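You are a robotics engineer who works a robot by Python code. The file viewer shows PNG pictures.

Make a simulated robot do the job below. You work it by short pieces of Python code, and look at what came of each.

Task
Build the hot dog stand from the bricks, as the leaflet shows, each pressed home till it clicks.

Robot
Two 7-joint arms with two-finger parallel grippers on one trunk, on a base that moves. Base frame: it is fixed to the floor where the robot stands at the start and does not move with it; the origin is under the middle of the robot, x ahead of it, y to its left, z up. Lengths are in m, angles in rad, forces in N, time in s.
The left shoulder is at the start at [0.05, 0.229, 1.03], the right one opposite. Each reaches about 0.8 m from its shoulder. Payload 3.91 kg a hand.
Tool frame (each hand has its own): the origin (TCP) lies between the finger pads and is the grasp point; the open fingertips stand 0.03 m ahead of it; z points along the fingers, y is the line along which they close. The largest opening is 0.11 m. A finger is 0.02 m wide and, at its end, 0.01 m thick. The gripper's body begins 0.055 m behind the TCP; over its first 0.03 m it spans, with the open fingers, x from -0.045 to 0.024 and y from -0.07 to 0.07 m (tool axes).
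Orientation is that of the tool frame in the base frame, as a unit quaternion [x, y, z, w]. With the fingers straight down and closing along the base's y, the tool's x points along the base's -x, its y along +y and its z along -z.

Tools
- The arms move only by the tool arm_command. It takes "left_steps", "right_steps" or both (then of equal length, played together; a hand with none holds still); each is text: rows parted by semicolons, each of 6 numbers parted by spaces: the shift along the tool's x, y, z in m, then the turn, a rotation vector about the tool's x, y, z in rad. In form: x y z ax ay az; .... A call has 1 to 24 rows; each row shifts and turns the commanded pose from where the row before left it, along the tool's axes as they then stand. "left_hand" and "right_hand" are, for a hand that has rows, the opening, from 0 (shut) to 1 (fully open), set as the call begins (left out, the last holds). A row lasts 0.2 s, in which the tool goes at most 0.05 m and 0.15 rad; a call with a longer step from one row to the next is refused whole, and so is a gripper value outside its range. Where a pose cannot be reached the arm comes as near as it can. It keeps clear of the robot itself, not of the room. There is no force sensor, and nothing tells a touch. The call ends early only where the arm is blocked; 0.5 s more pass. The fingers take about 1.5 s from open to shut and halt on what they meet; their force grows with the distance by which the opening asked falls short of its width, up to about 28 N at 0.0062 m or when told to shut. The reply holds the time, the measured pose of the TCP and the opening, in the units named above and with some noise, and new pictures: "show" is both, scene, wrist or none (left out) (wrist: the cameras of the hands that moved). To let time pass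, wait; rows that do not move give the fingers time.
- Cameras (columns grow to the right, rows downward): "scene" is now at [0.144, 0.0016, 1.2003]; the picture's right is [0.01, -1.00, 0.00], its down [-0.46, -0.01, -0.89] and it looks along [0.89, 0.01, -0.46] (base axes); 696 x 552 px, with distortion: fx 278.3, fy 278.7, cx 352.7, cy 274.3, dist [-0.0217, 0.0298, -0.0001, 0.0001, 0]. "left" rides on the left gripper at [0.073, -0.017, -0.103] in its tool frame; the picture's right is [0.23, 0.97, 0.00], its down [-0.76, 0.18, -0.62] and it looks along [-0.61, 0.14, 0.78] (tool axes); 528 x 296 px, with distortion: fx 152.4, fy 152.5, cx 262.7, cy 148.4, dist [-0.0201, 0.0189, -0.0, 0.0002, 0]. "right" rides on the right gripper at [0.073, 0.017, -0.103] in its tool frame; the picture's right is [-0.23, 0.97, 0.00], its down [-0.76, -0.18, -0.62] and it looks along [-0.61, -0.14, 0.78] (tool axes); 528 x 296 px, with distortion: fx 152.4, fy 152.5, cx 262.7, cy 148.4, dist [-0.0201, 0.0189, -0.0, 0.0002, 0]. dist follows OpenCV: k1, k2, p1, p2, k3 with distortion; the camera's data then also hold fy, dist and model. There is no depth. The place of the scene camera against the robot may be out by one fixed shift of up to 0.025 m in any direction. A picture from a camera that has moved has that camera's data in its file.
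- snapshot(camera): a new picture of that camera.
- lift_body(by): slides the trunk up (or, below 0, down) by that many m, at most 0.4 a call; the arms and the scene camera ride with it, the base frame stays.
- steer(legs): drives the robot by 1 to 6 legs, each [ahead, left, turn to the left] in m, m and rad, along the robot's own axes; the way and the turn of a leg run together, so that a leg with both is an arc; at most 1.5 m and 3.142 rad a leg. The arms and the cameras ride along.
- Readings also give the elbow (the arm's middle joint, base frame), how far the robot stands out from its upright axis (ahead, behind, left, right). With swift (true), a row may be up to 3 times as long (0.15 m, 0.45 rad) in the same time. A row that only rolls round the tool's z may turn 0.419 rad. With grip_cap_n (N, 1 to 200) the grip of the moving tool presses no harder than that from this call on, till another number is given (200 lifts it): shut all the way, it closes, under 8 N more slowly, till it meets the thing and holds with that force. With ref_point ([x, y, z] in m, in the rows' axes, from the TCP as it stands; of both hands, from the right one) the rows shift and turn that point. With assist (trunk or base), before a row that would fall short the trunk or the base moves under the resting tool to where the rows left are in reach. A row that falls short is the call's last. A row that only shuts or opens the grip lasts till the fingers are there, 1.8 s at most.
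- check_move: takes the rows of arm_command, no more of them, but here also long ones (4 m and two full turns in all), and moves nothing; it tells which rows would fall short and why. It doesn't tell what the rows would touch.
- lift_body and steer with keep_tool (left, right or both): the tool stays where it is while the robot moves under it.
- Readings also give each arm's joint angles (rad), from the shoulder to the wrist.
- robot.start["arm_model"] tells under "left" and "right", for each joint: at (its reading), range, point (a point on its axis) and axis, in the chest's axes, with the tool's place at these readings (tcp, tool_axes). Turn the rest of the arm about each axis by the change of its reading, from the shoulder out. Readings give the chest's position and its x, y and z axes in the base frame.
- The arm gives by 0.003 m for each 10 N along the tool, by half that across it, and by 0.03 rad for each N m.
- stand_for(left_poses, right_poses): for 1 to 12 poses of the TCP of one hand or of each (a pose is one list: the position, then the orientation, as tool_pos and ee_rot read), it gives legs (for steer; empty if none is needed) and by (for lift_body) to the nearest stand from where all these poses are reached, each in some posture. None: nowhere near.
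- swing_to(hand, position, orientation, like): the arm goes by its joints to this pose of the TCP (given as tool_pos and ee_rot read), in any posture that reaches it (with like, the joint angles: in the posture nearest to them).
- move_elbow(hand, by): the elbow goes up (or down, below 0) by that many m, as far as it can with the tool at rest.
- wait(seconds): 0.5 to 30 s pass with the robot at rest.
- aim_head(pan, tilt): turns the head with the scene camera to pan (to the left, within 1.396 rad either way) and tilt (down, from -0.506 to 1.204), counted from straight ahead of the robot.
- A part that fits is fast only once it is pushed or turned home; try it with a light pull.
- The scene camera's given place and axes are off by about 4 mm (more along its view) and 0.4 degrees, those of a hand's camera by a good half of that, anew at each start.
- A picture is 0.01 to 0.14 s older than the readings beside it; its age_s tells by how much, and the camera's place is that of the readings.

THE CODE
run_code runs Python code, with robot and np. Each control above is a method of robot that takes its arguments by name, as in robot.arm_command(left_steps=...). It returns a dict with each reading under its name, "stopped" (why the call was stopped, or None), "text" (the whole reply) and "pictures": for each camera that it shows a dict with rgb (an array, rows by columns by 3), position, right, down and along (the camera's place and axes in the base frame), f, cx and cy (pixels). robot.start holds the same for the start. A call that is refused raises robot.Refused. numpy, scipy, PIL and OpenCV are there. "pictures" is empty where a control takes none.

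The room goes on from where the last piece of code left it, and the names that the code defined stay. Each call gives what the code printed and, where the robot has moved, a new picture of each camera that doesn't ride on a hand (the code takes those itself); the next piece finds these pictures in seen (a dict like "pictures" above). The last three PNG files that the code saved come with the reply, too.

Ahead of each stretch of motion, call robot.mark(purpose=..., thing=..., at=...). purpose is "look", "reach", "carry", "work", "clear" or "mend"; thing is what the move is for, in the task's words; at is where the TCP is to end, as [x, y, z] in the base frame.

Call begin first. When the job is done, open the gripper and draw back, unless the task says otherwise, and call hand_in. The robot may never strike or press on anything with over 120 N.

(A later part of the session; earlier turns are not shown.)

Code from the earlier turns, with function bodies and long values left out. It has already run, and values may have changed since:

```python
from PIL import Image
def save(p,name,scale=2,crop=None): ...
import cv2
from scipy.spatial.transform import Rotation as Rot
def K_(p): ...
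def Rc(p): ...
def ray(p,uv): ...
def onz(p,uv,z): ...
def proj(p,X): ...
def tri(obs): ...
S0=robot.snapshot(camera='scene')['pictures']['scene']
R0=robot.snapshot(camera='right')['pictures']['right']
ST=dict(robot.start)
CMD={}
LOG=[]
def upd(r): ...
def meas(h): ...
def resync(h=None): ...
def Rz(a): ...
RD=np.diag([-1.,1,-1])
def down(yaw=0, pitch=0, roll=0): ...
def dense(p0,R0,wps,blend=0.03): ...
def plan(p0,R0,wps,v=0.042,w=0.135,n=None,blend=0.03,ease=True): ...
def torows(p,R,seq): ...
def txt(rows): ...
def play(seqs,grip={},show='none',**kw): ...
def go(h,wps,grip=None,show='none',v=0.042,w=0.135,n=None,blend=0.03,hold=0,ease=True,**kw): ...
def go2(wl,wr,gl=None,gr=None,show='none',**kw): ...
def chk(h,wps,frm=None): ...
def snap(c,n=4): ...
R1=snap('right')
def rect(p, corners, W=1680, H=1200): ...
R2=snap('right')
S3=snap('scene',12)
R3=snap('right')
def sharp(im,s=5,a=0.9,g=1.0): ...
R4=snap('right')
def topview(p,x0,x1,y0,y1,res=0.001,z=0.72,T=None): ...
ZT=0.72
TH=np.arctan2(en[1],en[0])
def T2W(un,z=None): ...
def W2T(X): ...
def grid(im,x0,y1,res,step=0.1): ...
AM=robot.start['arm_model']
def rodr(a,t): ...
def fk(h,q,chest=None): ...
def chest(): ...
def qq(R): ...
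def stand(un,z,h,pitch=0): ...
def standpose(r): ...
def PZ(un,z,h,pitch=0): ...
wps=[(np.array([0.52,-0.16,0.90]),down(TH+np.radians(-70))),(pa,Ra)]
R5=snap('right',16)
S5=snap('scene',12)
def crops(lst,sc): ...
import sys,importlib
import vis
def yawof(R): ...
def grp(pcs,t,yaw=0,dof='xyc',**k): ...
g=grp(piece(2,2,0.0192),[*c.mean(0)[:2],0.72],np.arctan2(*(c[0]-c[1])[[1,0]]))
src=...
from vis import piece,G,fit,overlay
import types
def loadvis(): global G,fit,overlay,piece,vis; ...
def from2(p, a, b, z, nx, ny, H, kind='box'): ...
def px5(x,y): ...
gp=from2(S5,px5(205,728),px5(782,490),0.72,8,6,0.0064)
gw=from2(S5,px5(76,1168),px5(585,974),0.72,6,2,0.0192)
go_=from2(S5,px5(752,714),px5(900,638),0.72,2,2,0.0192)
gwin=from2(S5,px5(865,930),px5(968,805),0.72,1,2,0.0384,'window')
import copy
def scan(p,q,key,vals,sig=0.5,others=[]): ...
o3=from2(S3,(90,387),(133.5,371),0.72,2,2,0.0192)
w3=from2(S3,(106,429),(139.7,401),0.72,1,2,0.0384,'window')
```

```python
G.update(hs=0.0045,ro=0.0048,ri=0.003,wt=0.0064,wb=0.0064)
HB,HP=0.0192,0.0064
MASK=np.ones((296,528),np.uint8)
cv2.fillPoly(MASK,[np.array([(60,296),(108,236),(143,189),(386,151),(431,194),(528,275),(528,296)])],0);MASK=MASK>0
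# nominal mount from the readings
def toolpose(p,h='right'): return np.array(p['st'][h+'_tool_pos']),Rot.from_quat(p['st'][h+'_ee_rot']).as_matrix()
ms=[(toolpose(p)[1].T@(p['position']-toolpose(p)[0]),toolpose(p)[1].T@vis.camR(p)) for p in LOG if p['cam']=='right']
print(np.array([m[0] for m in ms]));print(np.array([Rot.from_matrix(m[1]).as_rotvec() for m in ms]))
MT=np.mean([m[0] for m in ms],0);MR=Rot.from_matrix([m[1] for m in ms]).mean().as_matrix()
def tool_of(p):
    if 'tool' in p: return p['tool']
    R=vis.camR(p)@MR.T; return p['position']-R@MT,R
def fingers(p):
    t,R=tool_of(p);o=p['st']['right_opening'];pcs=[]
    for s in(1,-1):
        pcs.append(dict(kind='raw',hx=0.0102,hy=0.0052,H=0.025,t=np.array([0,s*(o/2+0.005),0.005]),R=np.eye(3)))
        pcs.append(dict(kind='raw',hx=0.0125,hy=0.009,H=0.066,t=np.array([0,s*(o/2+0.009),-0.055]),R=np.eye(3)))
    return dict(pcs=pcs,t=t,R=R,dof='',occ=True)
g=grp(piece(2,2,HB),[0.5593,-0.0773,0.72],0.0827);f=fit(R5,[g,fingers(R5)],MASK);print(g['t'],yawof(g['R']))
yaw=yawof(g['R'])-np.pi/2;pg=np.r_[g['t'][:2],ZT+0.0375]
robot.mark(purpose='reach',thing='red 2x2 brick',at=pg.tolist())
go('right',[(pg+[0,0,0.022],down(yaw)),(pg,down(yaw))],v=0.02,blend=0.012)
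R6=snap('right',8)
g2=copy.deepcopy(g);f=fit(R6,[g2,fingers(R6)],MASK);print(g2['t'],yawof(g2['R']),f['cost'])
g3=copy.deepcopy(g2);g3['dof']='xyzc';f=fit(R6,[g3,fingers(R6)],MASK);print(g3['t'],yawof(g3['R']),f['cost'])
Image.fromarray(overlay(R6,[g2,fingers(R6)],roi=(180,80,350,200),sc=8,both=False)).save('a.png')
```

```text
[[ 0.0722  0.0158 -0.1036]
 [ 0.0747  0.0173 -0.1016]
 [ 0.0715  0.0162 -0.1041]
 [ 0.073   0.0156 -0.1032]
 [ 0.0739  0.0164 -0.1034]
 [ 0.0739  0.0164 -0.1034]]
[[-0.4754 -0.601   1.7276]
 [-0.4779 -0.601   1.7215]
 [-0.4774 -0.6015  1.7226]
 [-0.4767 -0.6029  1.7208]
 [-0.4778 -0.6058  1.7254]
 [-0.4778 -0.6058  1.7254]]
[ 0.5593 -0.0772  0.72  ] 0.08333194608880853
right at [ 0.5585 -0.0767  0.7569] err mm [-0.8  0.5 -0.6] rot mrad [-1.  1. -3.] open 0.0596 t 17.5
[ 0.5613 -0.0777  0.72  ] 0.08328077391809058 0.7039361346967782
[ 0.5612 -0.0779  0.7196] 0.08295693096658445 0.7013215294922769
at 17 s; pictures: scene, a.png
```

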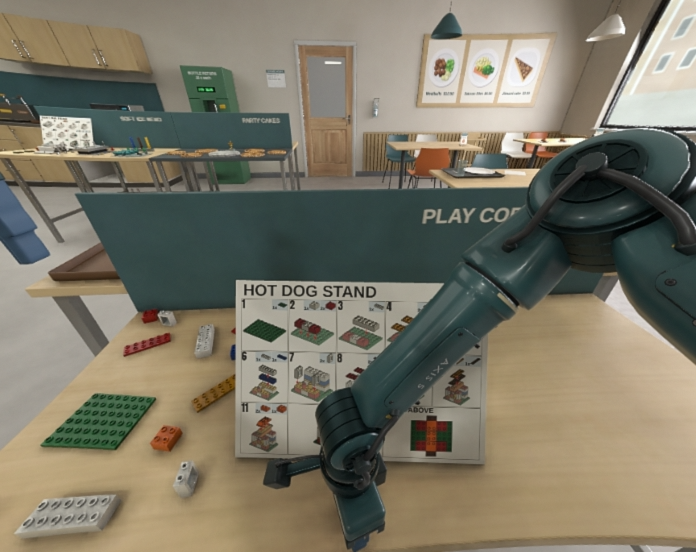

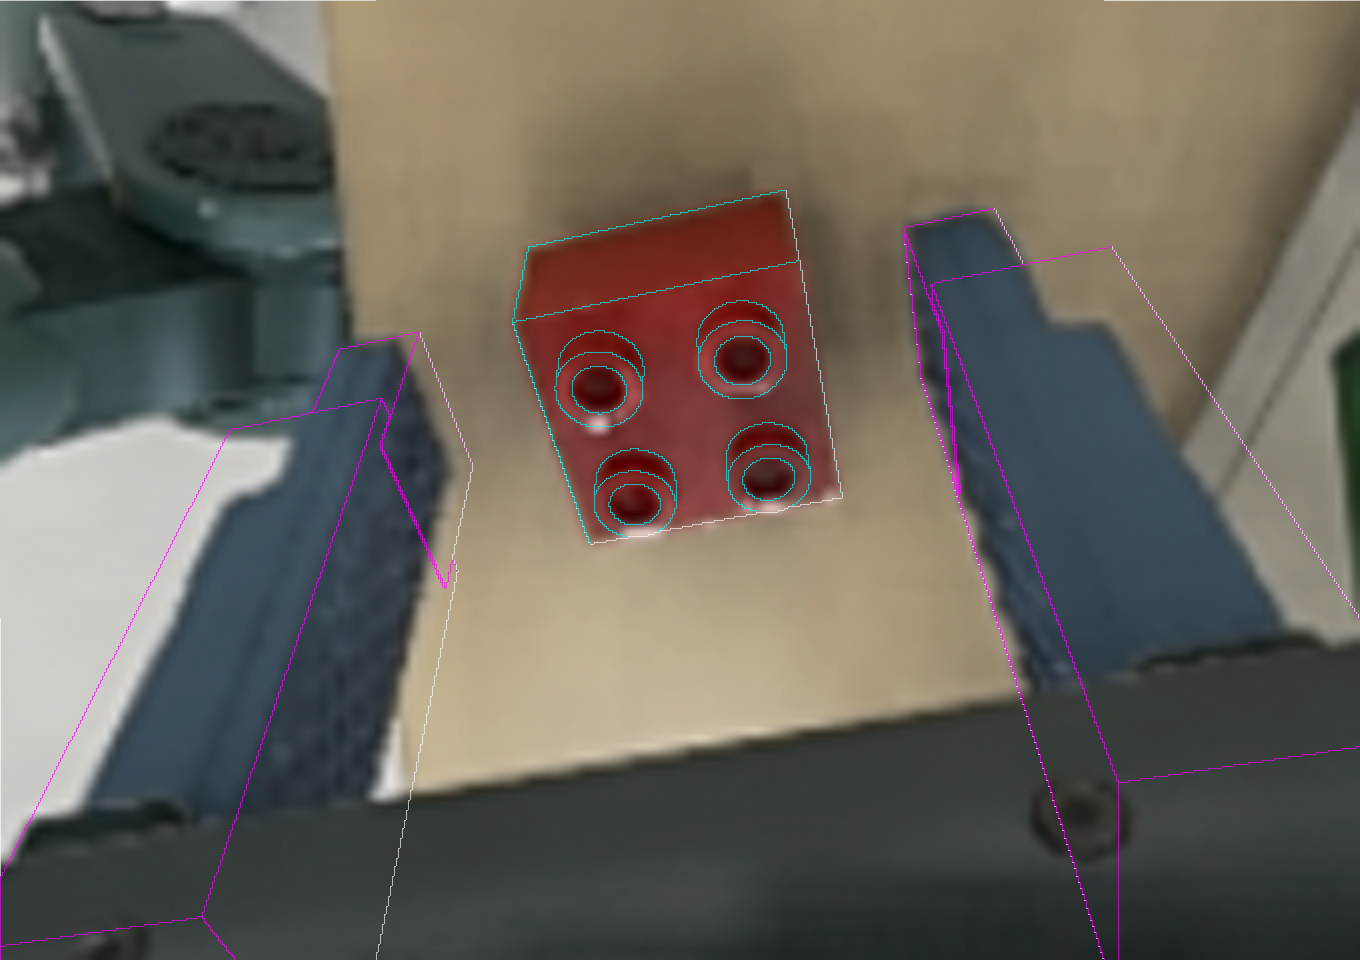

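```python
def withtool(p,t,R):
    q=dict(p);q['tool']=(np.array(t),R);q['position']=t+R@MT;Rc_=R@MR;q['right'],q['down'],q['along']=Rc_.T;return q
MT=np.array([0.073,0.0166,-0.103])
def rv(R): return Rot.from_matrix(R).as_rotvec()
for p in [R1,R2,R3,R4,R5,R6]:
    c,Rm=p['cmd']['right'];a,Ra=toolpose(p);b,Rb=tool_of(p)
    ch=(np.array(p['st']['chest position']),np.array(p['st']['chest axes']).T);d,Rd,_,_=fk('right',p['st']['right_joint angles'],ch)
    print(np.round((a-c)*1e3,1),np.round((p['position']-(c+Rm@MT))*1e3,1),np.round((d-c)*1e3,1),'|',np.round(rv(Ra@Rm.T)*1e3,1),np.round(rv(Rb@Rm.T)*1e3,1),np.round(rv(Rd@Rm.T)*1e3,1))
for p in [R5,R6]:
    q=withtool(p,*p['cmd']['right']);h=copy.deepcopy(g);fit(q,[h,fingers(q)],MASK);print(h['t'],yawof(h['R']))
robot.mark(purpose='reach',thing='red 2x2 brick',at=pg.tolist())
r=play({'right':[CMD['right']]},{'right':0.0})
R7=snap('right',8)
q=withtool(R7,*CMD['right']);h=copy.deepcopy(g);f=fit(q,[h,fingers(q)],MASK);print(h['t'],yawof(h['R']),CMD['right'][1].T@(h['t']-CMD['right'][0]))
Image.fromarray(overlay(q,[h,fingers(q)],roi=(200,80,330,180),sc=6)).save('a.png')
```

```text
[-1.1 -0.8  0.1] [-0.5 -2.   0.6] [ 0.  -0.8  0.5] | [ 2. -2.  2.] [ 3.5  0.4 -1. ] [ 0.2 -0.8 -0.6]
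[145.9 -89.    1.1] [151.7 -68.2  -0.4] [144.6 -88.7   0. ] | [   0.   -2. -281.] [   0.8   -1.6 -278. ] [   0.2   -2.  -280.2]
[0. 0. 0.] [ 1.3 -0.8  1.1] [-2.1 -0.5  1.1] | [0. 0. 0.] [0.7 0.4 1.7] [ 0.9  2.5 -0.1]
[0.1 0.  0.3] [-0.2 -0.9  0.5] [ 0.3 -0.6 -0.7] | [0. 0. 0.] [-1.1  0.6  2.8] [-0.1  1.7  0.9]
[-1.1 -0.8 -1.5] [-1.4  0.2 -1.1] [-0.7 -2.1 -0.5] | [0.  0.  1.9] [-1.9  0.9 -0.4] [-1.8  0.6  0. ]
[-0.8  0.5 -0.6] [ 0.5  0.4 -1.4] [-1.7 -0.3 -1.2] | [-1.5  1.4 -2.7] [-1.4  1.  -1.4] [-2.6  2.  -1. ]
[ 0.5607 -0.0775  0.72  ] 0.08384194703594139
[ 0.5608 -0.0787  0.72  ] 0.08546349131661407
right at [ 0.5586 -0.0767  0.7567] err mm [-0.7  0.5 -0.8] rot mrad [-1.  1. -3.] open 0.0305 t 18.2
[ 0.5587 -0.0787  0.72  ] 0.08675088790873796 [-0.0015 -0.0007  0.0375]
at 18 s; pictures: scene, a.png
```

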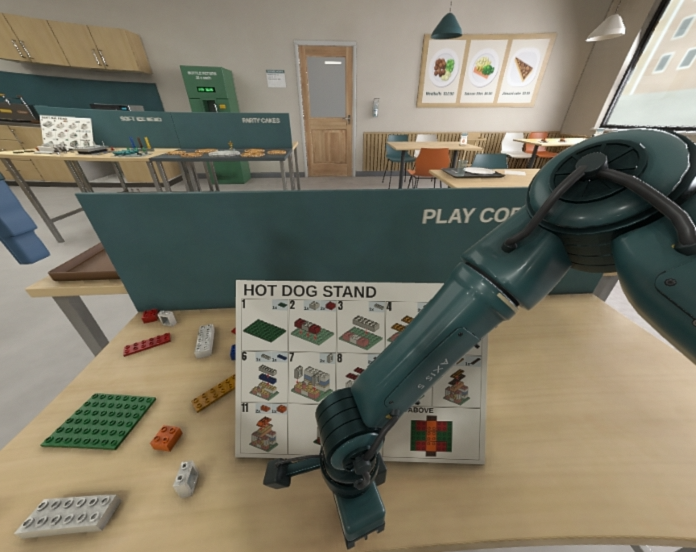

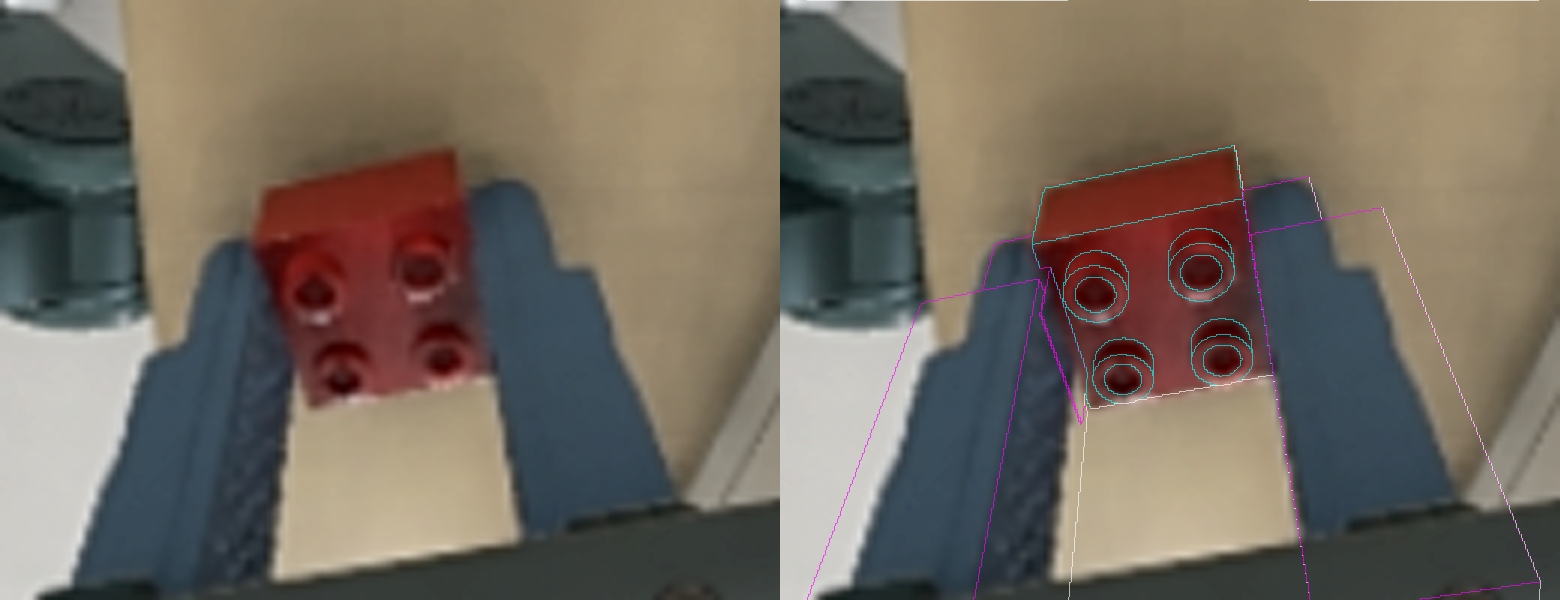

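```python
MT=np.array([0.073,0.0172,-0.103])
def rsnap(n=8):
    p=snap('right',n);q=withtool(p,*toolpose(p));return q
RNG=np.array(AM['right']['range'])
def jac(q,ch):
    p,R,pts,axs=fk('right',q,ch);return p,R,np.vstack([np.cross(axs,p-pts).T,axs.T]),pts
def ikstep(q,ch,pt,Rt,it=8,W=None):
    q=np.array(q,float)
    for i in range(it):
        p,R,J,pts=jac(q,ch);e=np.r_[pt-p,rv(Rt@R.T)]
        if np.abs(e).max()<1e-4:break
        w=np.ones(7) if W is None else W.copy()
        for k in range(2):
            Jw=J*w;dq=w*(Jw.T@np.linalg.solve(Jw@Jw.T+1e-4*np.eye(6),e))
            bad=(q+dq<RNG[:,0]+0.02)|(q+dq>RNG[:,1]-0.02)
            if not bad.any():break
            w[bad]=1e-3
        q=np.clip(q+dq*min(1,0.3/np.abs(dq).max()),RNG[:,0]+0.02,RNG[:,1]-0.02)
    p,R,J,pts=jac(q,ch)
    return q,np.linalg.norm(pt-p),np.linalg.norm(rv(Rt@R.T)),pts
def simpath(q,ch,seq,W=None):
    out=[]
    for p,R in seq:
        q,e,a,pts=ikstep(q,ch,p,R,W=W);out.append((q,e,a,pts))
    return out
seq=plan(*R4['cmd']['right'],wps,v=0.015,w=0.05,blend=0.06)
o=simpath(R4['st']['right_joint angles'],chest(),seq);print(o[-1][0],o[-1][3][3],R5['st']['right_joint angles'],R5['st']['right_elbow'])
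ch0=(np.array([0,0,1.03]),np.eye(3))
seq=plan(np.array(robot.start['right_tool_pos']),down(),[((0.36,-0.40,1.08),down())],v=0.015)
o=simpath(robot.start['right_joint angles'],ch0,seq);print(o[-1][0],o[-1][3][3],R1['st']['right_joint angles'],R1['st']['right_elbow'])
o=simpath(R5['st']['right_joint angles'],chest(),plan(*R5['cmd']['right'],[R6['cmd']['right']],v=0.01));print(o[-1][0],R6['st']['right_joint angles'],R7['st']['right_joint angles'])
```

```text
[ 2.0945 -0.0599 -2.2717  2.0673 -1.3237  0.7243  0.0401] [ 0.5273 -0.2818  1.2214] [2.026, -0.01, -2.229, 2.07, -1.4, 0.803, 0.073] [0.5356, -0.2979, 1.207]
[ 2.7156  1.2021 -2.1812  1.7226 -1.1257  1.9871 -2.6487] [ 0.1129 -0.5123  1.1408] [2.642, 1.22, -2.082, 1.721, -1.147, 2.019, -2.635] [0.1149, -0.5173, 1.1361]
[ 1.9063 -0.079  -2.3136  1.979  -1.5116  0.7465 -0.0337] [1.909, -0.086, -2.32, 1.981, -1.51, 0.74, -0.028] [1.909, -0.086, -2.321, 1.981, -1.511, 0.74, -0.028]
at 18 s; pictures: none, as the robot has not moved
```

```python
S7=snap('scene',6)
def boxpts(x,y,z,n=5):
    g=np.stack(np.meshgrid(np.linspace(*x,n),np.linspace(*y,n),np.linspace(*z,n)),-1).reshape(-1,3)
    on=((np.isclose(g[:,0],x[0])|np.isclose(g[:,0],x[1])).astype(int)+(np.isclose(g[:,1],y[0])|np.isclose(g[:,1],y[1]))+(np.isclose(g[:,2],z[0])|np.isclose(g[:,2],z[1])))>=2
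    return g[on]
def handpts(o):
    P=[boxpts((-0.03,0.024),(-0.062,0.062),(-0.112,-0.055),7),boxpts((0.055,0.098),(-0.005,0.04),(-0.135,-0.092)),boxpts((-0.055,-0.02),(-0.025,0.025),(-0.125,-0.055))]
    for s in(1,-1):
        P.append(boxpts((-0.01,0.01),(s*o/2,s*(o/2+0.01)),(0.0,0.03),3));P.append(boxpts((-0.011,0.011),(s*o/2,s*(o/2+0.016)),(-0.06,0.0),3))
    return np.vstack(P)
def drawarm(S,st,crop,sc):
    im=np.array(Image.fromarray(S['rgb']).crop(crop).resize(((crop[2]-crop[0])*sc,(crop[3]-crop[1])*sc),Image.LANCZOS));im=np.clip(im*1.4,0,255).astype(np.uint8)
    t=np.array(st['right_tool_pos']);R=Rot.from_quat(st['right_ee_rot']).as_matrix()
    for u in (proj(S,handpts(st['right_opening'])@R.T+t)+.5-crop[:2])*sc: cv2.circle(im,(int(u[0]),int(u[1])),2,(255,255,0),-1)
    _,_,pts,_=fk('right',st['right_joint angles'],(np.array(st['chest position']),np.array(st['chest axes']).T))
    for X,r in[(pts[5],0.045),(pts[6],0.045),((pts[5]+pts[3])/2,0.04),(pts[3],0.06)]:
        u=(proj(S,X)[0]+.5-crop[:2])*sc;cv2.circle(im,(int(u[0]),int(u[1])),int(r*S['f']*sc/((X-S['position'])@S['along'])),(255,0,0),1)
    return im
Image.fromarray(drawarm(S7,ST,(250,110,696,552),3)).save('a.png')
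Image.fromarray(drawarm(S0,robot.start,(360,110,696,370),3)).save('b.png')
```

```text
at 18 s; pictures: a.png, b.png
```

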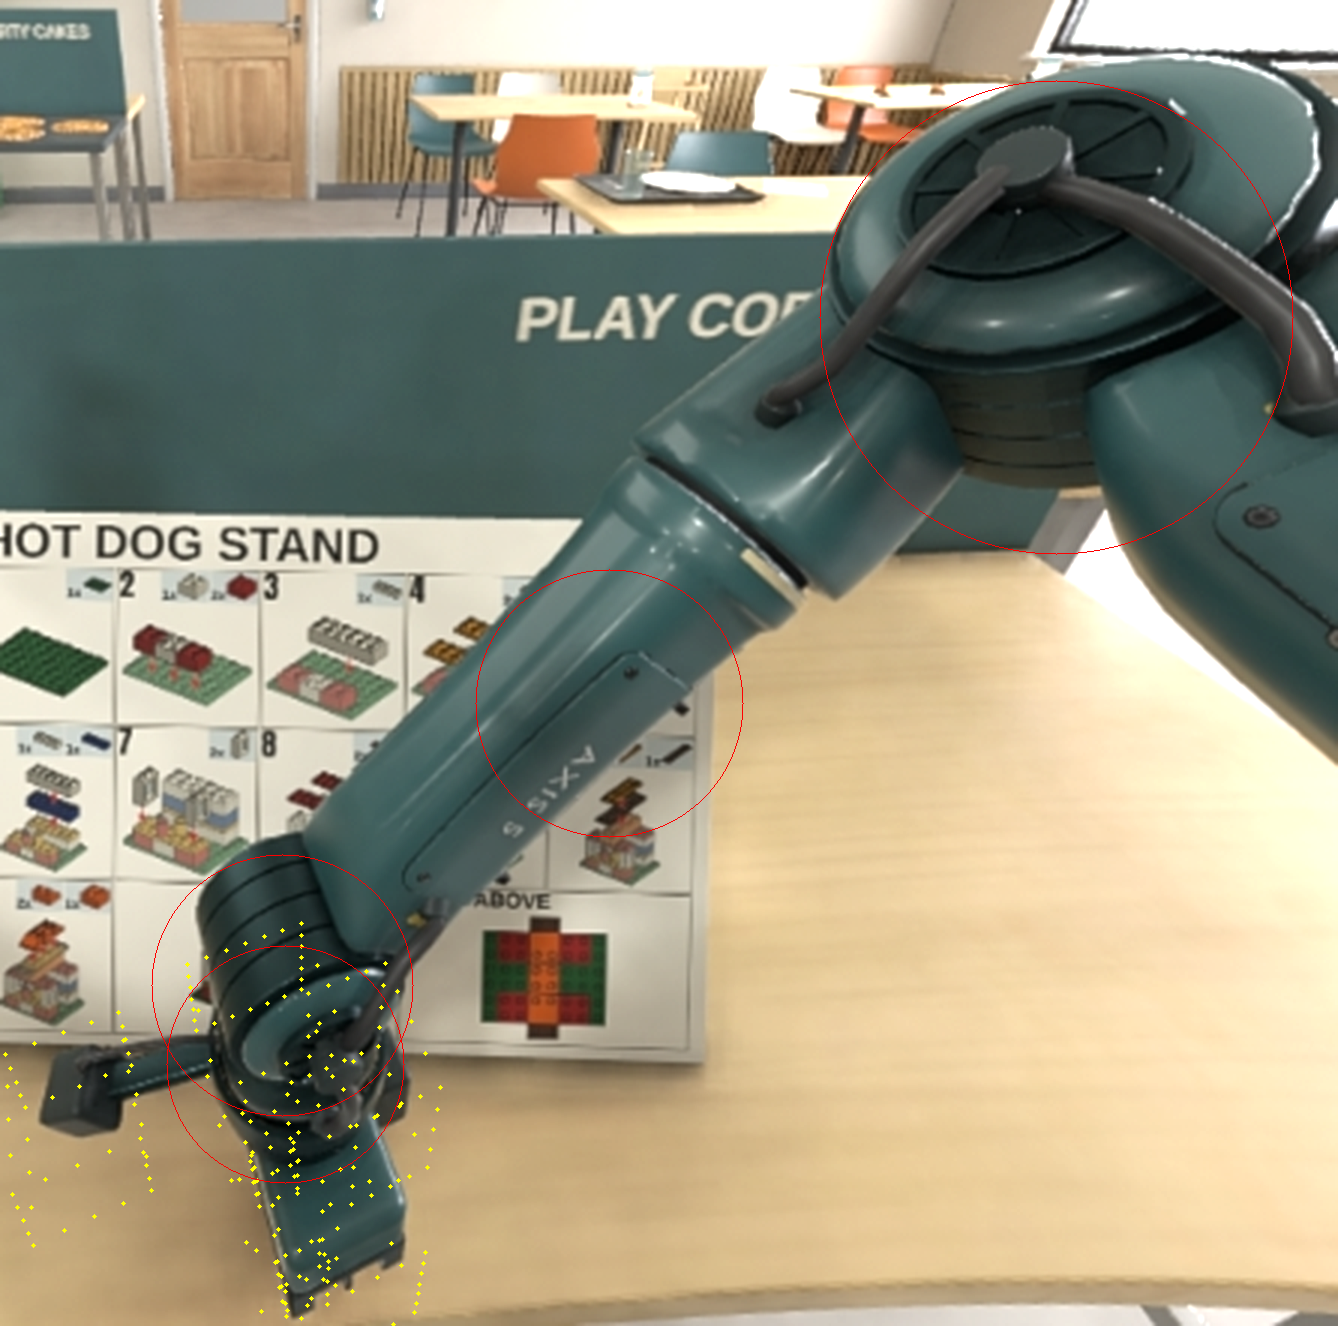

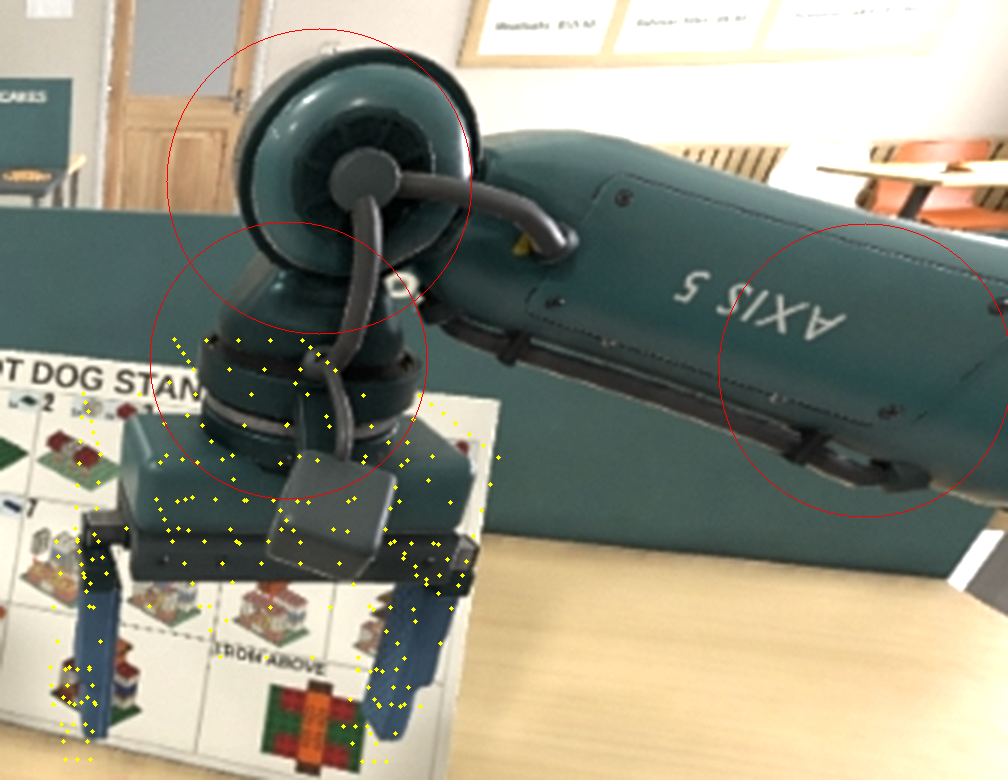

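```python
ENV=dict(panel=0.535)
La=np.array([0.6846,0.0879,ZT]);Lb=np.array([0.560,-0.312,ZT]);Lu=(Lb-La)/np.linalg.norm(Lb-La);Ln=np.array([-Lu[1],Lu[0],0]);LW=np.linalg.norm(Lb-La)
def d_leaf(X):
    d=X-La;s=d@Lu;q=np.c_[d@Ln,d[:,2]]
    V=np.array([[-0.003,0],[0.19,0],[0.156,0.272],[0.14,0.272]]);dd=[];ins=np.ones(len(X),bool)
    for a,b in zip(V,np.roll(V,-1,0)):
        e=b-a;t=np.clip((q-a)@e/(e@e),0,1);dd.append(np.linalg.norm(q-a-t[:,None]*e,axis=1));ins&=(e[0]*(q-a)[:,1]-e[1]*(q-a)[:,0])>0
    d2=np.where(ins,0,np.min(dd,0));return np.hypot(d2,np.maximum(0,np.maximum(-0.005-s,s-LW-0.005)))
def d_panel(X):
    un=W2T(X);return np.linalg.norm(np.c_[np.maximum(0,ENV['panel']-un[:,1]),np.maximum(0,-un[:,0]),np.maximum(0,X[:,2]-1.07)],axis=1)
def handpts(o):
    P=[boxpts((-0.022,0.024),(-0.060,0.060),(-0.105,-0.055),7),boxpts((0.06,0.1),(0.0,0.036),(-0.135,-0.092)),boxpts((-0.047,-0.02),(-0.025,0.025),(-0.125,-0.055))]
    for s in(1,-1):
        P.append(boxpts((-0.01,0.01),(s*o/2,s*(o/2+0.01)),(0.0,0.03),3));P.append(boxpts((-0.011,0.011),(s*o/2,s*(o/2+0.016)),(-0.06,0.0),3))
    return np.vstack(P)
def clear(pts,p,R,o=0.05,HPTS={}):
    if o not in HPTS: HPTS[o]=handpts(o)
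    t=np.linspace(0,1,9)[:,None]
    A=np.vstack([pts[1]+t*(pts[3]-pts[1]),pts[3]+t*(pts[5]-pts[3]),pts[6][None]]);rad=np.r_[[0.055]*8,0.07,0.07,[0.042]*7,0.055,0.04]
    Hh=HPTS[o]@R.T+p
    return np.array([(d_leaf(A)-rad).min(),(d_panel(A)-rad).min(),d_leaf(Hh).min(),d_panel(Hh).min()])
def evalpath(q,ch,p0,R0,wps,o=0.05,blend=0.05,verbose=True,name=''):
    seq=plan(p0,R0,wps,v=0.02,w=0.07,blend=blend);out=simpath(q,ch,seq)
    C=np.array([clear(x[3],s[0],s[1],o) for x,s in zip(out,seq)]);Q=np.array([x[0] for x in out])
    mg=np.minimum(Q-RNG[:,0],RNG[:,1]-Q).min(0);e=max(x[1] for x in out);a=max(x[2] for x in out)
    if verbose: print(name,'err %.0f %.0f'%(e*1e3,a*1e3),'clr(armL,armP,handL,handP)',np.round(C.min(0)*1e3),'lim j%d %.2f'%(mg.argmin()+1,mg.min()),'q',np.round(Q[-1],2),'dq %.2f'%np.abs(np.diff(Q,axis=0)).max())
    return out[-1][0],dict(C=C.min(0),mg=mg,e=e,a=a,seq=seq,out=out)
def TP(u,n,z,h,pitch=0): return (T2W([u,n],z),down(TH+np.radians(h),np.radians(pitch)))
def chestat(u,n,hd,z): return T2W([u,n],z),Rz(TH+np.radians(hd))
def trystand(u,n,hd,z,lift=(0.56,0.0,0.9,-73)):
    print('--- stand',u,n,hd,z)
    ch=chest();L=TP(*lift);q,_=evalpath(ST['right_joint angles'],ch,*CMD['right'],[L],verbose=False)
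    ch=chestat(u,n,hd,z);p,R,_,_=fk('right',q,ch);print('after drive',W2T(p),p[2],np.degrees(yawof(R@RD)-TH))
    B=TP(0.13,0.19,0.765,-99);Bu=TP(0.13,0.19,0.86,-99)
    qb,_=evalpath(q,ch,p,R,[TP(0.13,0.19,0.9,-99),B],name='plate')
    for nm,(a,b,h,pt) in dict(redB=(0.057,0.50,0,20),white=(0.52,0.50,-10,20),yround=(0.73,0.50,-35,20),yplate=(0.84,0.41,-30,0),w26=(0.19,0.073,-90,0),win=(0.338,0.093,-90,0)).items():
        w=[Bu]
        if a>0.4: w+=[TP(0.25,0.41,0.86,h,pt/2),TP(a,0.43,0.85,h,pt/2)]
        else: w+=[TP(a,min(b,0.45),0.85,h,pt)]
        evalpath(qb,ch,*B,w+[TP(a,b,0.757,h,pt)],name=nm)
trystand(0.40,-0.21,60,1.08)
trystand(0.40,-0.21,60,1.18)
trystand(0.45,-0.21,80,1.18)
```

```text
--- stand 0.4 -0.21 60 1.08
after drive [ 0.1621 -0.1056] 0.9016999564580326 -9.069116883001369
plate err 0 0 clr(armL,armP,handL,handP) [112. 208. 215. 282.] lim j3 0.02 q [ 1.96  0.55 -2.54  1.83 -1.37  0.78  0.65] dq 0.06
redB err 0 0 clr(armL,armP,handL,handP) [ 59.  41. 215.  10.] lim j3 0.03 q [ 1.42  0.39 -2.24  0.32 -1.23  1.03 -2.09] dq 0.16
white err 0 0 clr(armL,armP,handL,handP) [-66.  40.  19.   6.] lim j3 0.02 q [ 2.4   2.16 -2.37  1.63 -2.27  1.32 -2.23] dq 0.10
yround err 0 0 clr(armL,armP,handL,handP) [-64.  33.  35.   0.] lim j3 0.02 q [ 2.3   2.33 -1.99  1.31 -2.31  1.33 -2.37] dq 0.10
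yplate err 0 0 clr(armL,armP,handL,handP) [-67.  51.  42.  53.] lim j3 0.02 q [ 2.18  2.37 -1.72  0.97 -2.08  1.57 -2.93] dq 0.11
w26 err 0 0 clr(armL,armP,handL,handP) [115. 209. 167. 282.] lim j3 0.03 q [ 1.97  0.38 -2.54  2.18 -1.72  0.7   1.16] dq 0.08
win err 69 12 clr(armL,armP,handL,handP) [  5. 145.  36. 282.] lim j3 0.02 q [ 1.74  0.97 -2.54  2.46 -2.22  1.    1.11] dq 0.12
--- stand 0.4 -0.21 60 1.18
after drive [ 0.1621 -0.1056] 1.0016999564580324 -9.069116883001369
plate err 0 0 clr(armL,armP,handL,handP) [158. 224. 215. 282.] lim j3 0.02 q [ 1.68  0.48 -2.54  1.64 -1.5   0.65  0.71] dq 0.06
redB err 30 5 clr(armL,armP,handL,handP) [ 81.  61. 215.  10.] lim j3 0.02 q [ 1.26  0.37 -2.22  0.31 -1.26  0.88 -2.03] dq 0.25
white err 0 0 clr(armL,armP,handL,handP) [31. 40. 19.  6.] lim j3 0.02 q [ 1.64  1.62 -2.53  1.41 -1.94  0.55 -1.76] dq 0.30
yround err 0 0 clr(armL,armP,handL,handP) [-11.  33.  35.   0.] lim j3 0.02 q [ 2.24  2.2  -2.43  1.07 -2.08  0.91 -2.25] dq 0.10
yplate err 2 1 clr(armL,armP,handL,handP) [-7. 51. 42. 53.] lim j7 0.02 q [ 2.13  2.23 -2.32  0.69 -1.57  1.14 -2.98] dq 0.14
w26 err 0 0 clr(armL,armP,handL,handP) [163. 225. 167. 282.] lim j3 0.02 q [ 1.64  0.35 -2.54  1.97 -1.99  0.69  1.27] dq 0.08
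win err 20 3 clr(armL,armP,handL,handP) [ 38. 158.  36. 282.] lim j3 0.02 q [ 1.42  0.9  -2.53  2.32 -2.52  0.96  1.28] dq 0.10
--- stand 0.45 -0.21 80 1.18
after drive [ 0.1908 -0.1932] 1.0016999564580324 10.930883116998638
plate err 0 0 clr(armL,armP,handL,handP) [154. 195. 215. 282.] lim j3 0.02 q [ 1.68  0.93 -2.54  1.77 -1.7   0.7   0.84] dq 0.07
redB err 2 0 clr(armL,armP,handL,handP) [101.  42. 215.  10.] lim j3 0.02 q [ 1.12  0.64 -2.17  0.13 -1.05  0.89 -2.17] dq 0.26
white err 0 0 clr(armL,armP,handL,handP) [-3. 40. 19.  6.] lim j3 0.02 q [ 2.07  2.39 -2.33  1.45 -2.23  0.94 -2.14] dq 0.10
yround err 0 0 clr(armL,armP,handL,handP) [38. 33. 35.  0.] lim j3 0.02 q [ 1.74  2.34 -2.48  1.04 -1.59  0.59 -2.23] dq 0.11
yplate err 21 34 clr(armL,armP,handL,handP) [12. 51. 42. 53.] lim j2 0.02 q [ 1.86  2.55 -2.19  0.73 -1.42  1.08 -2.97] dq 0.22
w26 err 0 0 clr(armL,armP,handL,handP) [156. 196. 167. 282.] lim j3 0.02 q [ 1.58  0.78 -2.5   2.07 -2.13  0.79  1.35] dq 0.07
win err 31 4 clr(armL,armP,handL,handP) [ 44. 149.  36. 282.] lim j3 0.02 q [ 1.32  1.2  -2.53  2.38 -2.68  0.96  1.44] dq 0.11
at 18 s; pictures: none, as the robot has not moved
```

```python
print('legs',W2T(onz(R0,[(354,71),(154,76)],0)),W2T(onz(S0,[(234,494)],0)))
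def W2B(X,st):
    c=np.array(st['chest position']);Rb=np.array(st['chest axes']).T;d=Rb.T@(X-c);d[2]=X[2];return d
for uv in[(183,70),(200,67),(221,75),(186,90),(164,13),(172,28),(205,26)]: print(uv,W2B(onz(R5,uv,0.02),R5['st']))
Image.fromarray(crops([(R5,(0,0,260,296)),(R6,(0,0,260,296))],3)).save('a.png')
```

```text
legs [[0.0389 0.0491]
 [1.3513 0.0549]] [0.0384 0.0514]
(183, 70) [-0.138  -0.0882  0.02  ]
(200, 67) [-0.0433 -0.076   0.02  ]
(221, 75) [ 0.0601 -0.1174  0.02  ]
(186, 90) [-0.1572 -0.1923  0.02  ]
(164, 13) [-0.1402  0.1352  0.02  ]
(172, 28) [-0.1265  0.0853  0.02  ]
(205, 26) [0.0269 0.0902 0.02  ]
at 18 s; pictures: a.png
```

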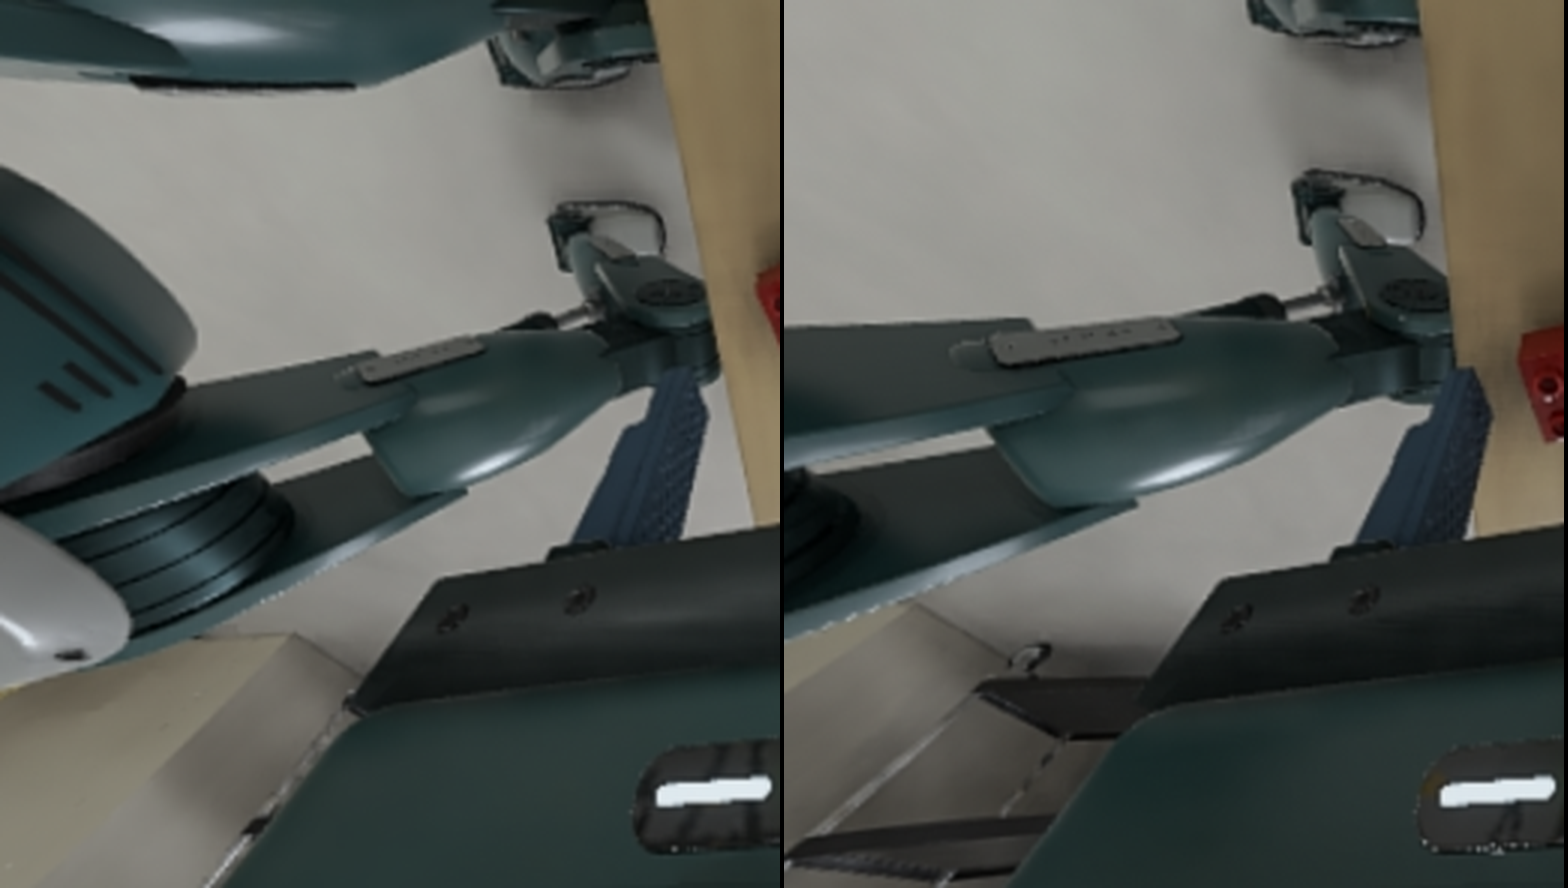

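```python
A5=withtool(R5,*toolpose(R5));A6=withtool(R6,*toolpose(R6))
for a,b in[((155,164),(117.7,168.7)),((125.3,117.3),(82,106.7)),((98,172),(25,172)),((238,118),(224,124))]:
    X,e=tri([(A5,a),(A6,b)]);print(W2B(X,ST),np.round(e,1).ravel())
def tryq(u,n,hd,z,picks,q0=None,verbose=True):
    ch=chestat(u,n,hd,z);B=TP(0.13,0.19,0.765,-99);Bu=TP(0.13,0.19,0.86,-99)
    q=np.array([1.9,0.1,-2.3,1.5,-1.4,0.8,0.6]) if q0 is None else q0
    qb,e,a,_=ikstep(q,ch,*B,it=60)
    if verbose: print('--- stand',u,n,hd,z,np.round(qb,2),'e',round(e*1e3))
    res=[]
    for nm,(a,b,h,pt) in picks.items():
        w=[Bu]
        if a>0.4: w+=[TP(0.25,0.42,0.86,h,pt/2),TP(a,0.43,0.85,h,pt/2)]
        else: w+=[TP(a,min(b,0.45),0.85,h,pt)]
        res.append(evalpath(qb,ch,*B,w+[TP(a,b,0.757,h,pt)],name=nm,verbose=verbose)[1])
    return res
PR=dict(white=(0.52,0.50,-10,20),yround=(0.73,0.50,-25,20),yplate=(0.84,0.41,-30,0))
for st in[(0.42,-0.22,45,1.12),(0.42,-0.22,45,1.18),(0.46,-0.22,40,1.15),(0.46,-0.22,55,1.18),(0.52,-0.22,40,1.15)]: tryq(*st,PR)
```

```text
[ 0.0236 -0.1769  0.6443] [ 0.  0. -0. -0.]
[-0.0438 -0.0834  0.5769] [-0.4 -0.3  0.6  0.4]
[-0.0963 -0.1753  0.6681] [-1.2 -0.5  2.1  0.6]
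[ 0.2154 -0.1236  0.5128] [-0.8 -0.2  0.9  0.3]
--- stand 0.42 -0.22 45 1.12 [ 1.69  0.19 -2.34  1.38 -1.25  0.87  0.39] e 0
white err 0 0 clr(armL,armP,handL,handP) [51. 40. 22.  6.] lim j3 0.02 q [ 1.79  1.2  -2.54  1.38 -1.75  0.7  -1.82] dq 0.09
yround err 0 0 clr(armL,armP,handL,handP) [-16.  37.  29.   1.] lim j3 0.03 q [ 1.82  1.61 -2.48  1.22 -1.68  0.73 -2.14] dq 0.30
yplate err 0 0 clr(armL,armP,handL,handP) [-29.  51.  49.  53.] lim j3 0.16 q [ 2.23  1.98 -2.4   1.03 -1.68  1.27 -2.66] dq 0.11
--- stand 0.42 -0.22 45 1.18 [ 1.54  0.14 -2.37  1.24 -1.28  0.81  0.37] e 0
white err 0 0 clr(armL,armP,handL,handP) [64. 40. 22.  6.] lim j3 0.02 q [ 1.56  1.08 -2.53  1.23 -1.69  0.53 -1.78] dq 0.09
yround err 0 0 clr(armL,armP,handL,handP) [40. 37. 29.  1.] lim j3 0.02 q [ 1.48  1.38 -2.53  1.06 -1.32  0.44 -2.19] dq 0.25
yplate err 0 0 clr(armL,armP,handL,handP) [43. 51. 49. 53.] lim j7 0.02 q [ 0.86  1.52 -2.07  0.85 -0.53  0.76 -2.98] dq 0.45
--- stand 0.46 -0.22 40 1.15 [ 1.51 -0.05 -2.27  0.97 -1.19  0.97  0.2 ] e 0
white err 0 0 clr(armL,armP,handL,handP) [56. 40. 22.  6.] lim j3 0.15 q [ 1.58  0.92 -2.41  1.2  -1.67  0.67 -1.79] dq 0.09
yround err 0 0 clr(armL,armP,handL,handP) [48. 37. 29.  1.] lim j3 0.03 q [ 1.65  1.28 -2.54  1.17 -1.55  0.59 -1.98] dq 0.12
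yplate err 0 0 clr(armL,armP,handL,handP) [28. 51. 49. 53.] lim j3 0.05 q [ 1.68  1.57 -2.51  1.09 -1.1   0.86 -2.58] dq 0.15
--- stand 0.46 -0.22 55 1.18 [ 1.56  0.27 -2.4   1.27 -1.27  0.78  0.42] e 0
white err 0 0 clr(armL,armP,handL,handP) [67. 40. 22.  6.] lim j3 0.02 q [ 1.6   1.28 -2.54  1.33 -1.82  0.56 -1.65] dq 0.10
yround err 0 0 clr(armL,armP,handL,handP) [-35.  37.  29.   1.] lim j3 0.02 q [ 2.61  2.24 -2.53  1.17 -2.34  1.08 -2.37] dq 0.31
yplate err 0 0 clr(armL,armP,handL,handP) [-6. 51. 49. 53.] lim j3 0.14 q [ 2.17  2.16 -2.41  0.99 -1.68  1.13 -2.67] dq 0.12
--- stand 0.52 -0.22 40 1.15 [ 1.28 -0.35 -2.19  0.24 -1.12  1.19 -0.13] e 0
white err 0 0 clr(armL,armP,handL,handP) [55. 40. 22.  6.] lim j2 0.09 q [ 1.54  0.77 -2.38  1.11 -1.61  0.72 -1.75] dq 0.13
yround err 0 0 clr(armL,armP,handL,handP) [60. 37. 29.  1.] lim j3 0.03 q [ 1.65  1.18 -2.54  1.22 -1.63  0.63 -1.79] dq 0.13
yplate err 0 0 clr(armL,armP,handL,handP) [38. 51. 49. 53.] lim j3 0.04 q [ 1.76  1.54 -2.52  1.24 -1.26  0.86 -2.34] dq 0.20
at 18 s; pictures: none, as the robot has not moved
```

```python
def legto(u,n,hd):
    c,Rb=chest();th=yawof(Rb);w=TH+np.radians(hd)-th;d=T2W([u,n])[:2]-c[:2]
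    v=Rz(-(th+w/2))[:2,:2]@d/np.sinc(w/2/np.pi);return [float(v[0]),float(v[1]),float(w)]
def drive(u,n,hd):
    r=upd(robot.steer(legs=[legto(u,n,hd)]));resync();c,Rb=chest()
    print('base',W2T(c),c[2],np.degrees(yawof(Rb)-TH),'hand',W2T(CMD['right'][0]),CMD['right'][0][2],np.degrees(yawof(CMD['right'][1]@RD)-TH));return r
# what is held: pose of the brick's foot in the tool frame
q=withtool(R7,*toolpose(R7));h=copy.deepcopy(g);fit(q,[h,fingers(q)],MASK)
t,R=toolpose(R7);HELD=dict(pc=piece(2,2,HB),t=R.T@(h['t']-t),R=R.T@h['R']);print(HELD['t'],rv(HELD['R']))
robot.mark(purpose='carry',thing='red 2x2 brick',at=[0.80,0.38,0.764])
p0,R0_=CMD['right']
go('right',[(p0+[0,0,0.04],R0_),(T2W([0.62,0.04],0.87),down(TH+np.radians(-100)))])
r=drive(0.28,-0.215,55);print(r['text'])
R8=rsnap();save(R8,'right.png')
```

```text
[-0.001   0.      0.0367] [ 2.2259  2.2168 -0.0031]
right at [ 0.5517 -0.1159  0.8684] err mm [-1.  -0.2 -1.6] rot mrad [-3.  1.  3.] open 0.0305 t 19.9
STOPPED: stopped in leg 1: the robot was blocked (the scanner: something stands in the base's way); the commanded pose is now the measured one
base [ 0.4833 -0.2111] 1.0791 15.43272304800007 hand [0.4311 0.0865] 0.8696 -80.1895668638173
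time: 25.5
left_tool_pos: [0.6921, 0.4725, 1.1305]
left_ee_rot: [-0.03, 1.0, 0.001, 0.0]
left_opening: 0.11
left_joint angles: [-0.206, 2.164, 0.548, 1.689, 2.192, -1.754, 0.407]
left_elbow: [0.4117, 0.558, 1.256]
right_tool_pos: [0.6377, 0.0593, 0.8696]
right_ee_rot: [0.721, 0.693, -0.002, 0.0]
right_opening: 0.0305
right_joint angles: [2.187, 0.161, -2.189, 2.164, -1.232, 0.867, 0.211]
right_elbow: [0.6581, -0.1711, 1.2503]
trunk travel left (down, up): [-0.3, 0.203]
robot x, y, heading: [0.3372, 0.0687, 0.058]
stands out: [0.424, 0.295, 0.552, 0.333]
chest position: [0.3358, 0.0706, 1.0791]
chest axes: [[0.9983, 0.0585, 0.0], [-0.0585, 0.9983, 0.0], [0.0, 0.0, 1.0]]
head pan, tilt: [0.002, 0.552]
stopped in leg 1: the robot was blocked (the scanner: something stands in the base's way); the commanded pose is now the measured one
at 25 s; pictures: scene, right.png
```

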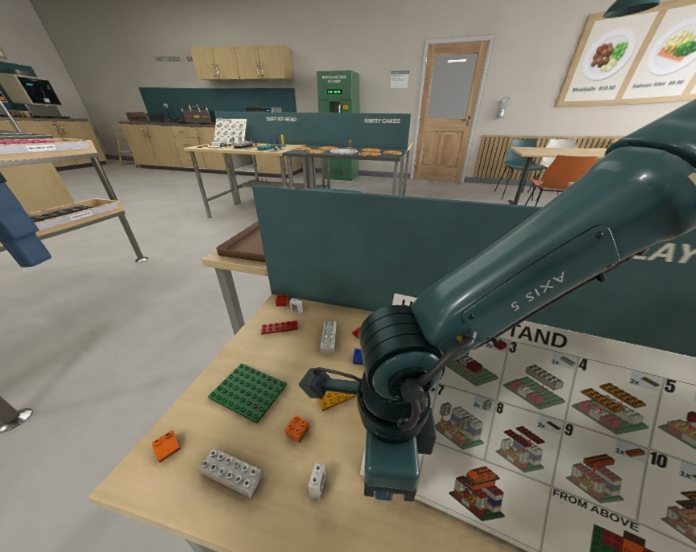

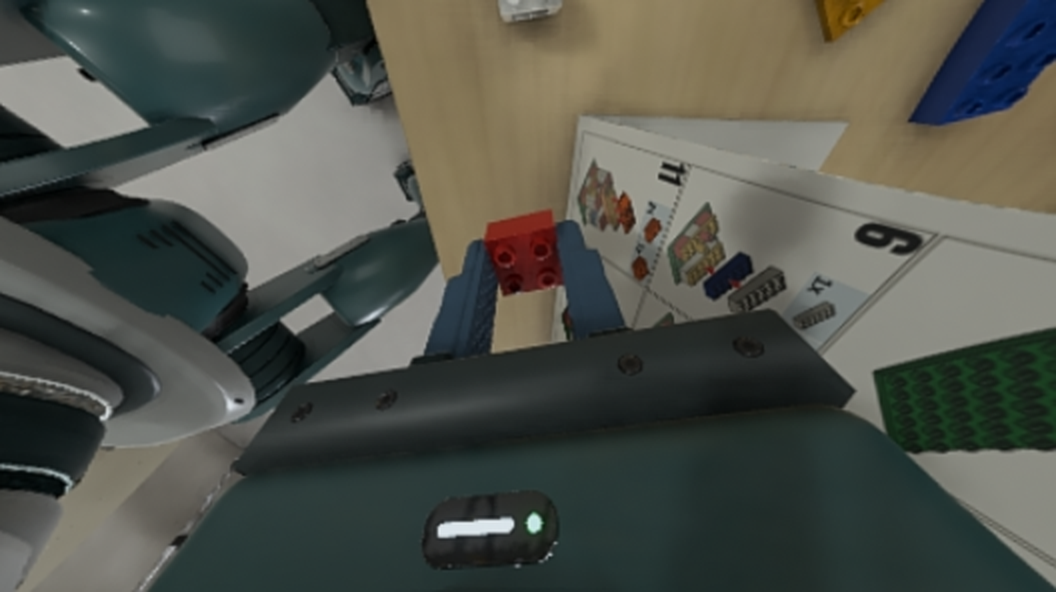

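```python
def legs_via(pts):
    c,Rb=chest();th=yawof(Rb);c=c[:2];L=[]
    for u,n,hd in pts:
        w=TH+np.radians(hd)-th;d=T2W([u,n])[:2]-c
        v=Rz(-(th+w/2))[:2,:2]@d/np.sinc(w/2/np.pi);L.append([float(v[0]),float(v[1]),float(w)]);c=c+d;th+=w
    return L
def drive(pts):
    r=upd(robot.steer(legs=legs_via(pts)));resync();c,Rb=chest()
    print('base',W2T(c),c[2],np.degrees(yawof(Rb)-TH),'hand',W2T(CMD['right'][0]),CMD['right'][0][2],np.degrees(yawof(CMD['right'][1]@RD)-TH),'t',ST['time']);return r
S8=snap('scene',6)
robot.mark(purpose='carry',thing='red 2x2 brick',at=[0.80,0.38,0.764])
r=drive([(0.42,-0.24,55),(0.30,-0.228,55)])
R9=rsnap();S9=snap('scene',6);save(R9,'right.png')
```

```text
STOPPED: stopped in leg 1: the robot was blocked (the scanner: something stands in the base's way); the commanded pose is now the measured one
base [ 0.4831 -0.2117] 1.0805 16.259782180583 hand [0.4255 0.0861] 0.8694 -79.54142952646691 t 27.8
at 28 s; pictures: scene, right.png
```

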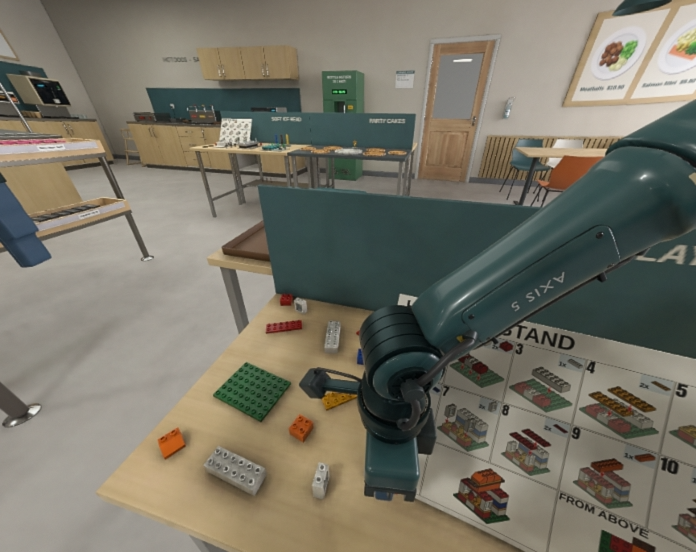

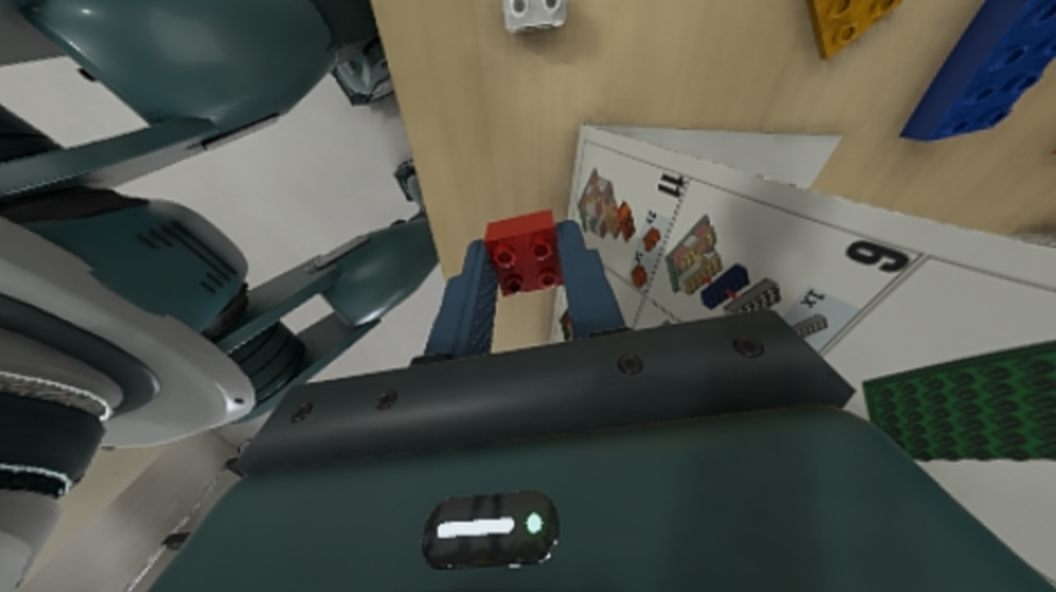

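```python
L9=snap('left');save(L9,'left.png')
out=set()
for u in(0.35,0.5,0.65,0.8):
    for n in(0.48,0.52,0.55,0.58,0.61):
        sp=standpose(robot.stand_for(right_poses=[PZ((u,n),0.76,0)]))
        if sp: out.add((float(sp[0][1]),float(sp[0][0]),sp[1],sp[2]))
for u in(0.2,0.4,0.6):
    for n in(0.42,0.45):
        sp=standpose(robot.stand_for(right_poses=[PZ((u+0.23,n),0.76,0)],left_poses=[PZ((u-0.23,n),0.76,0)]))
        if sp: out.add((float(sp[0][1]),float(sp[0][0]),sp[1],sp[2]))
for o in sorted(out): print(o)
```

```text
(-0.224, 0.718, 46, -0.1)
(-0.224, 0.718, 76, -0.1)
(-0.215, 0.482, 46, -0.1)
(-0.215, 0.482, 76, -0.1)
(-0.164, 0.389, 1, -0.1)
(-0.143, 0.461, 1, -0.1)
(0.245, -0.355, 16, -0.1)
at 28 s; pictures: scene, left.png
```

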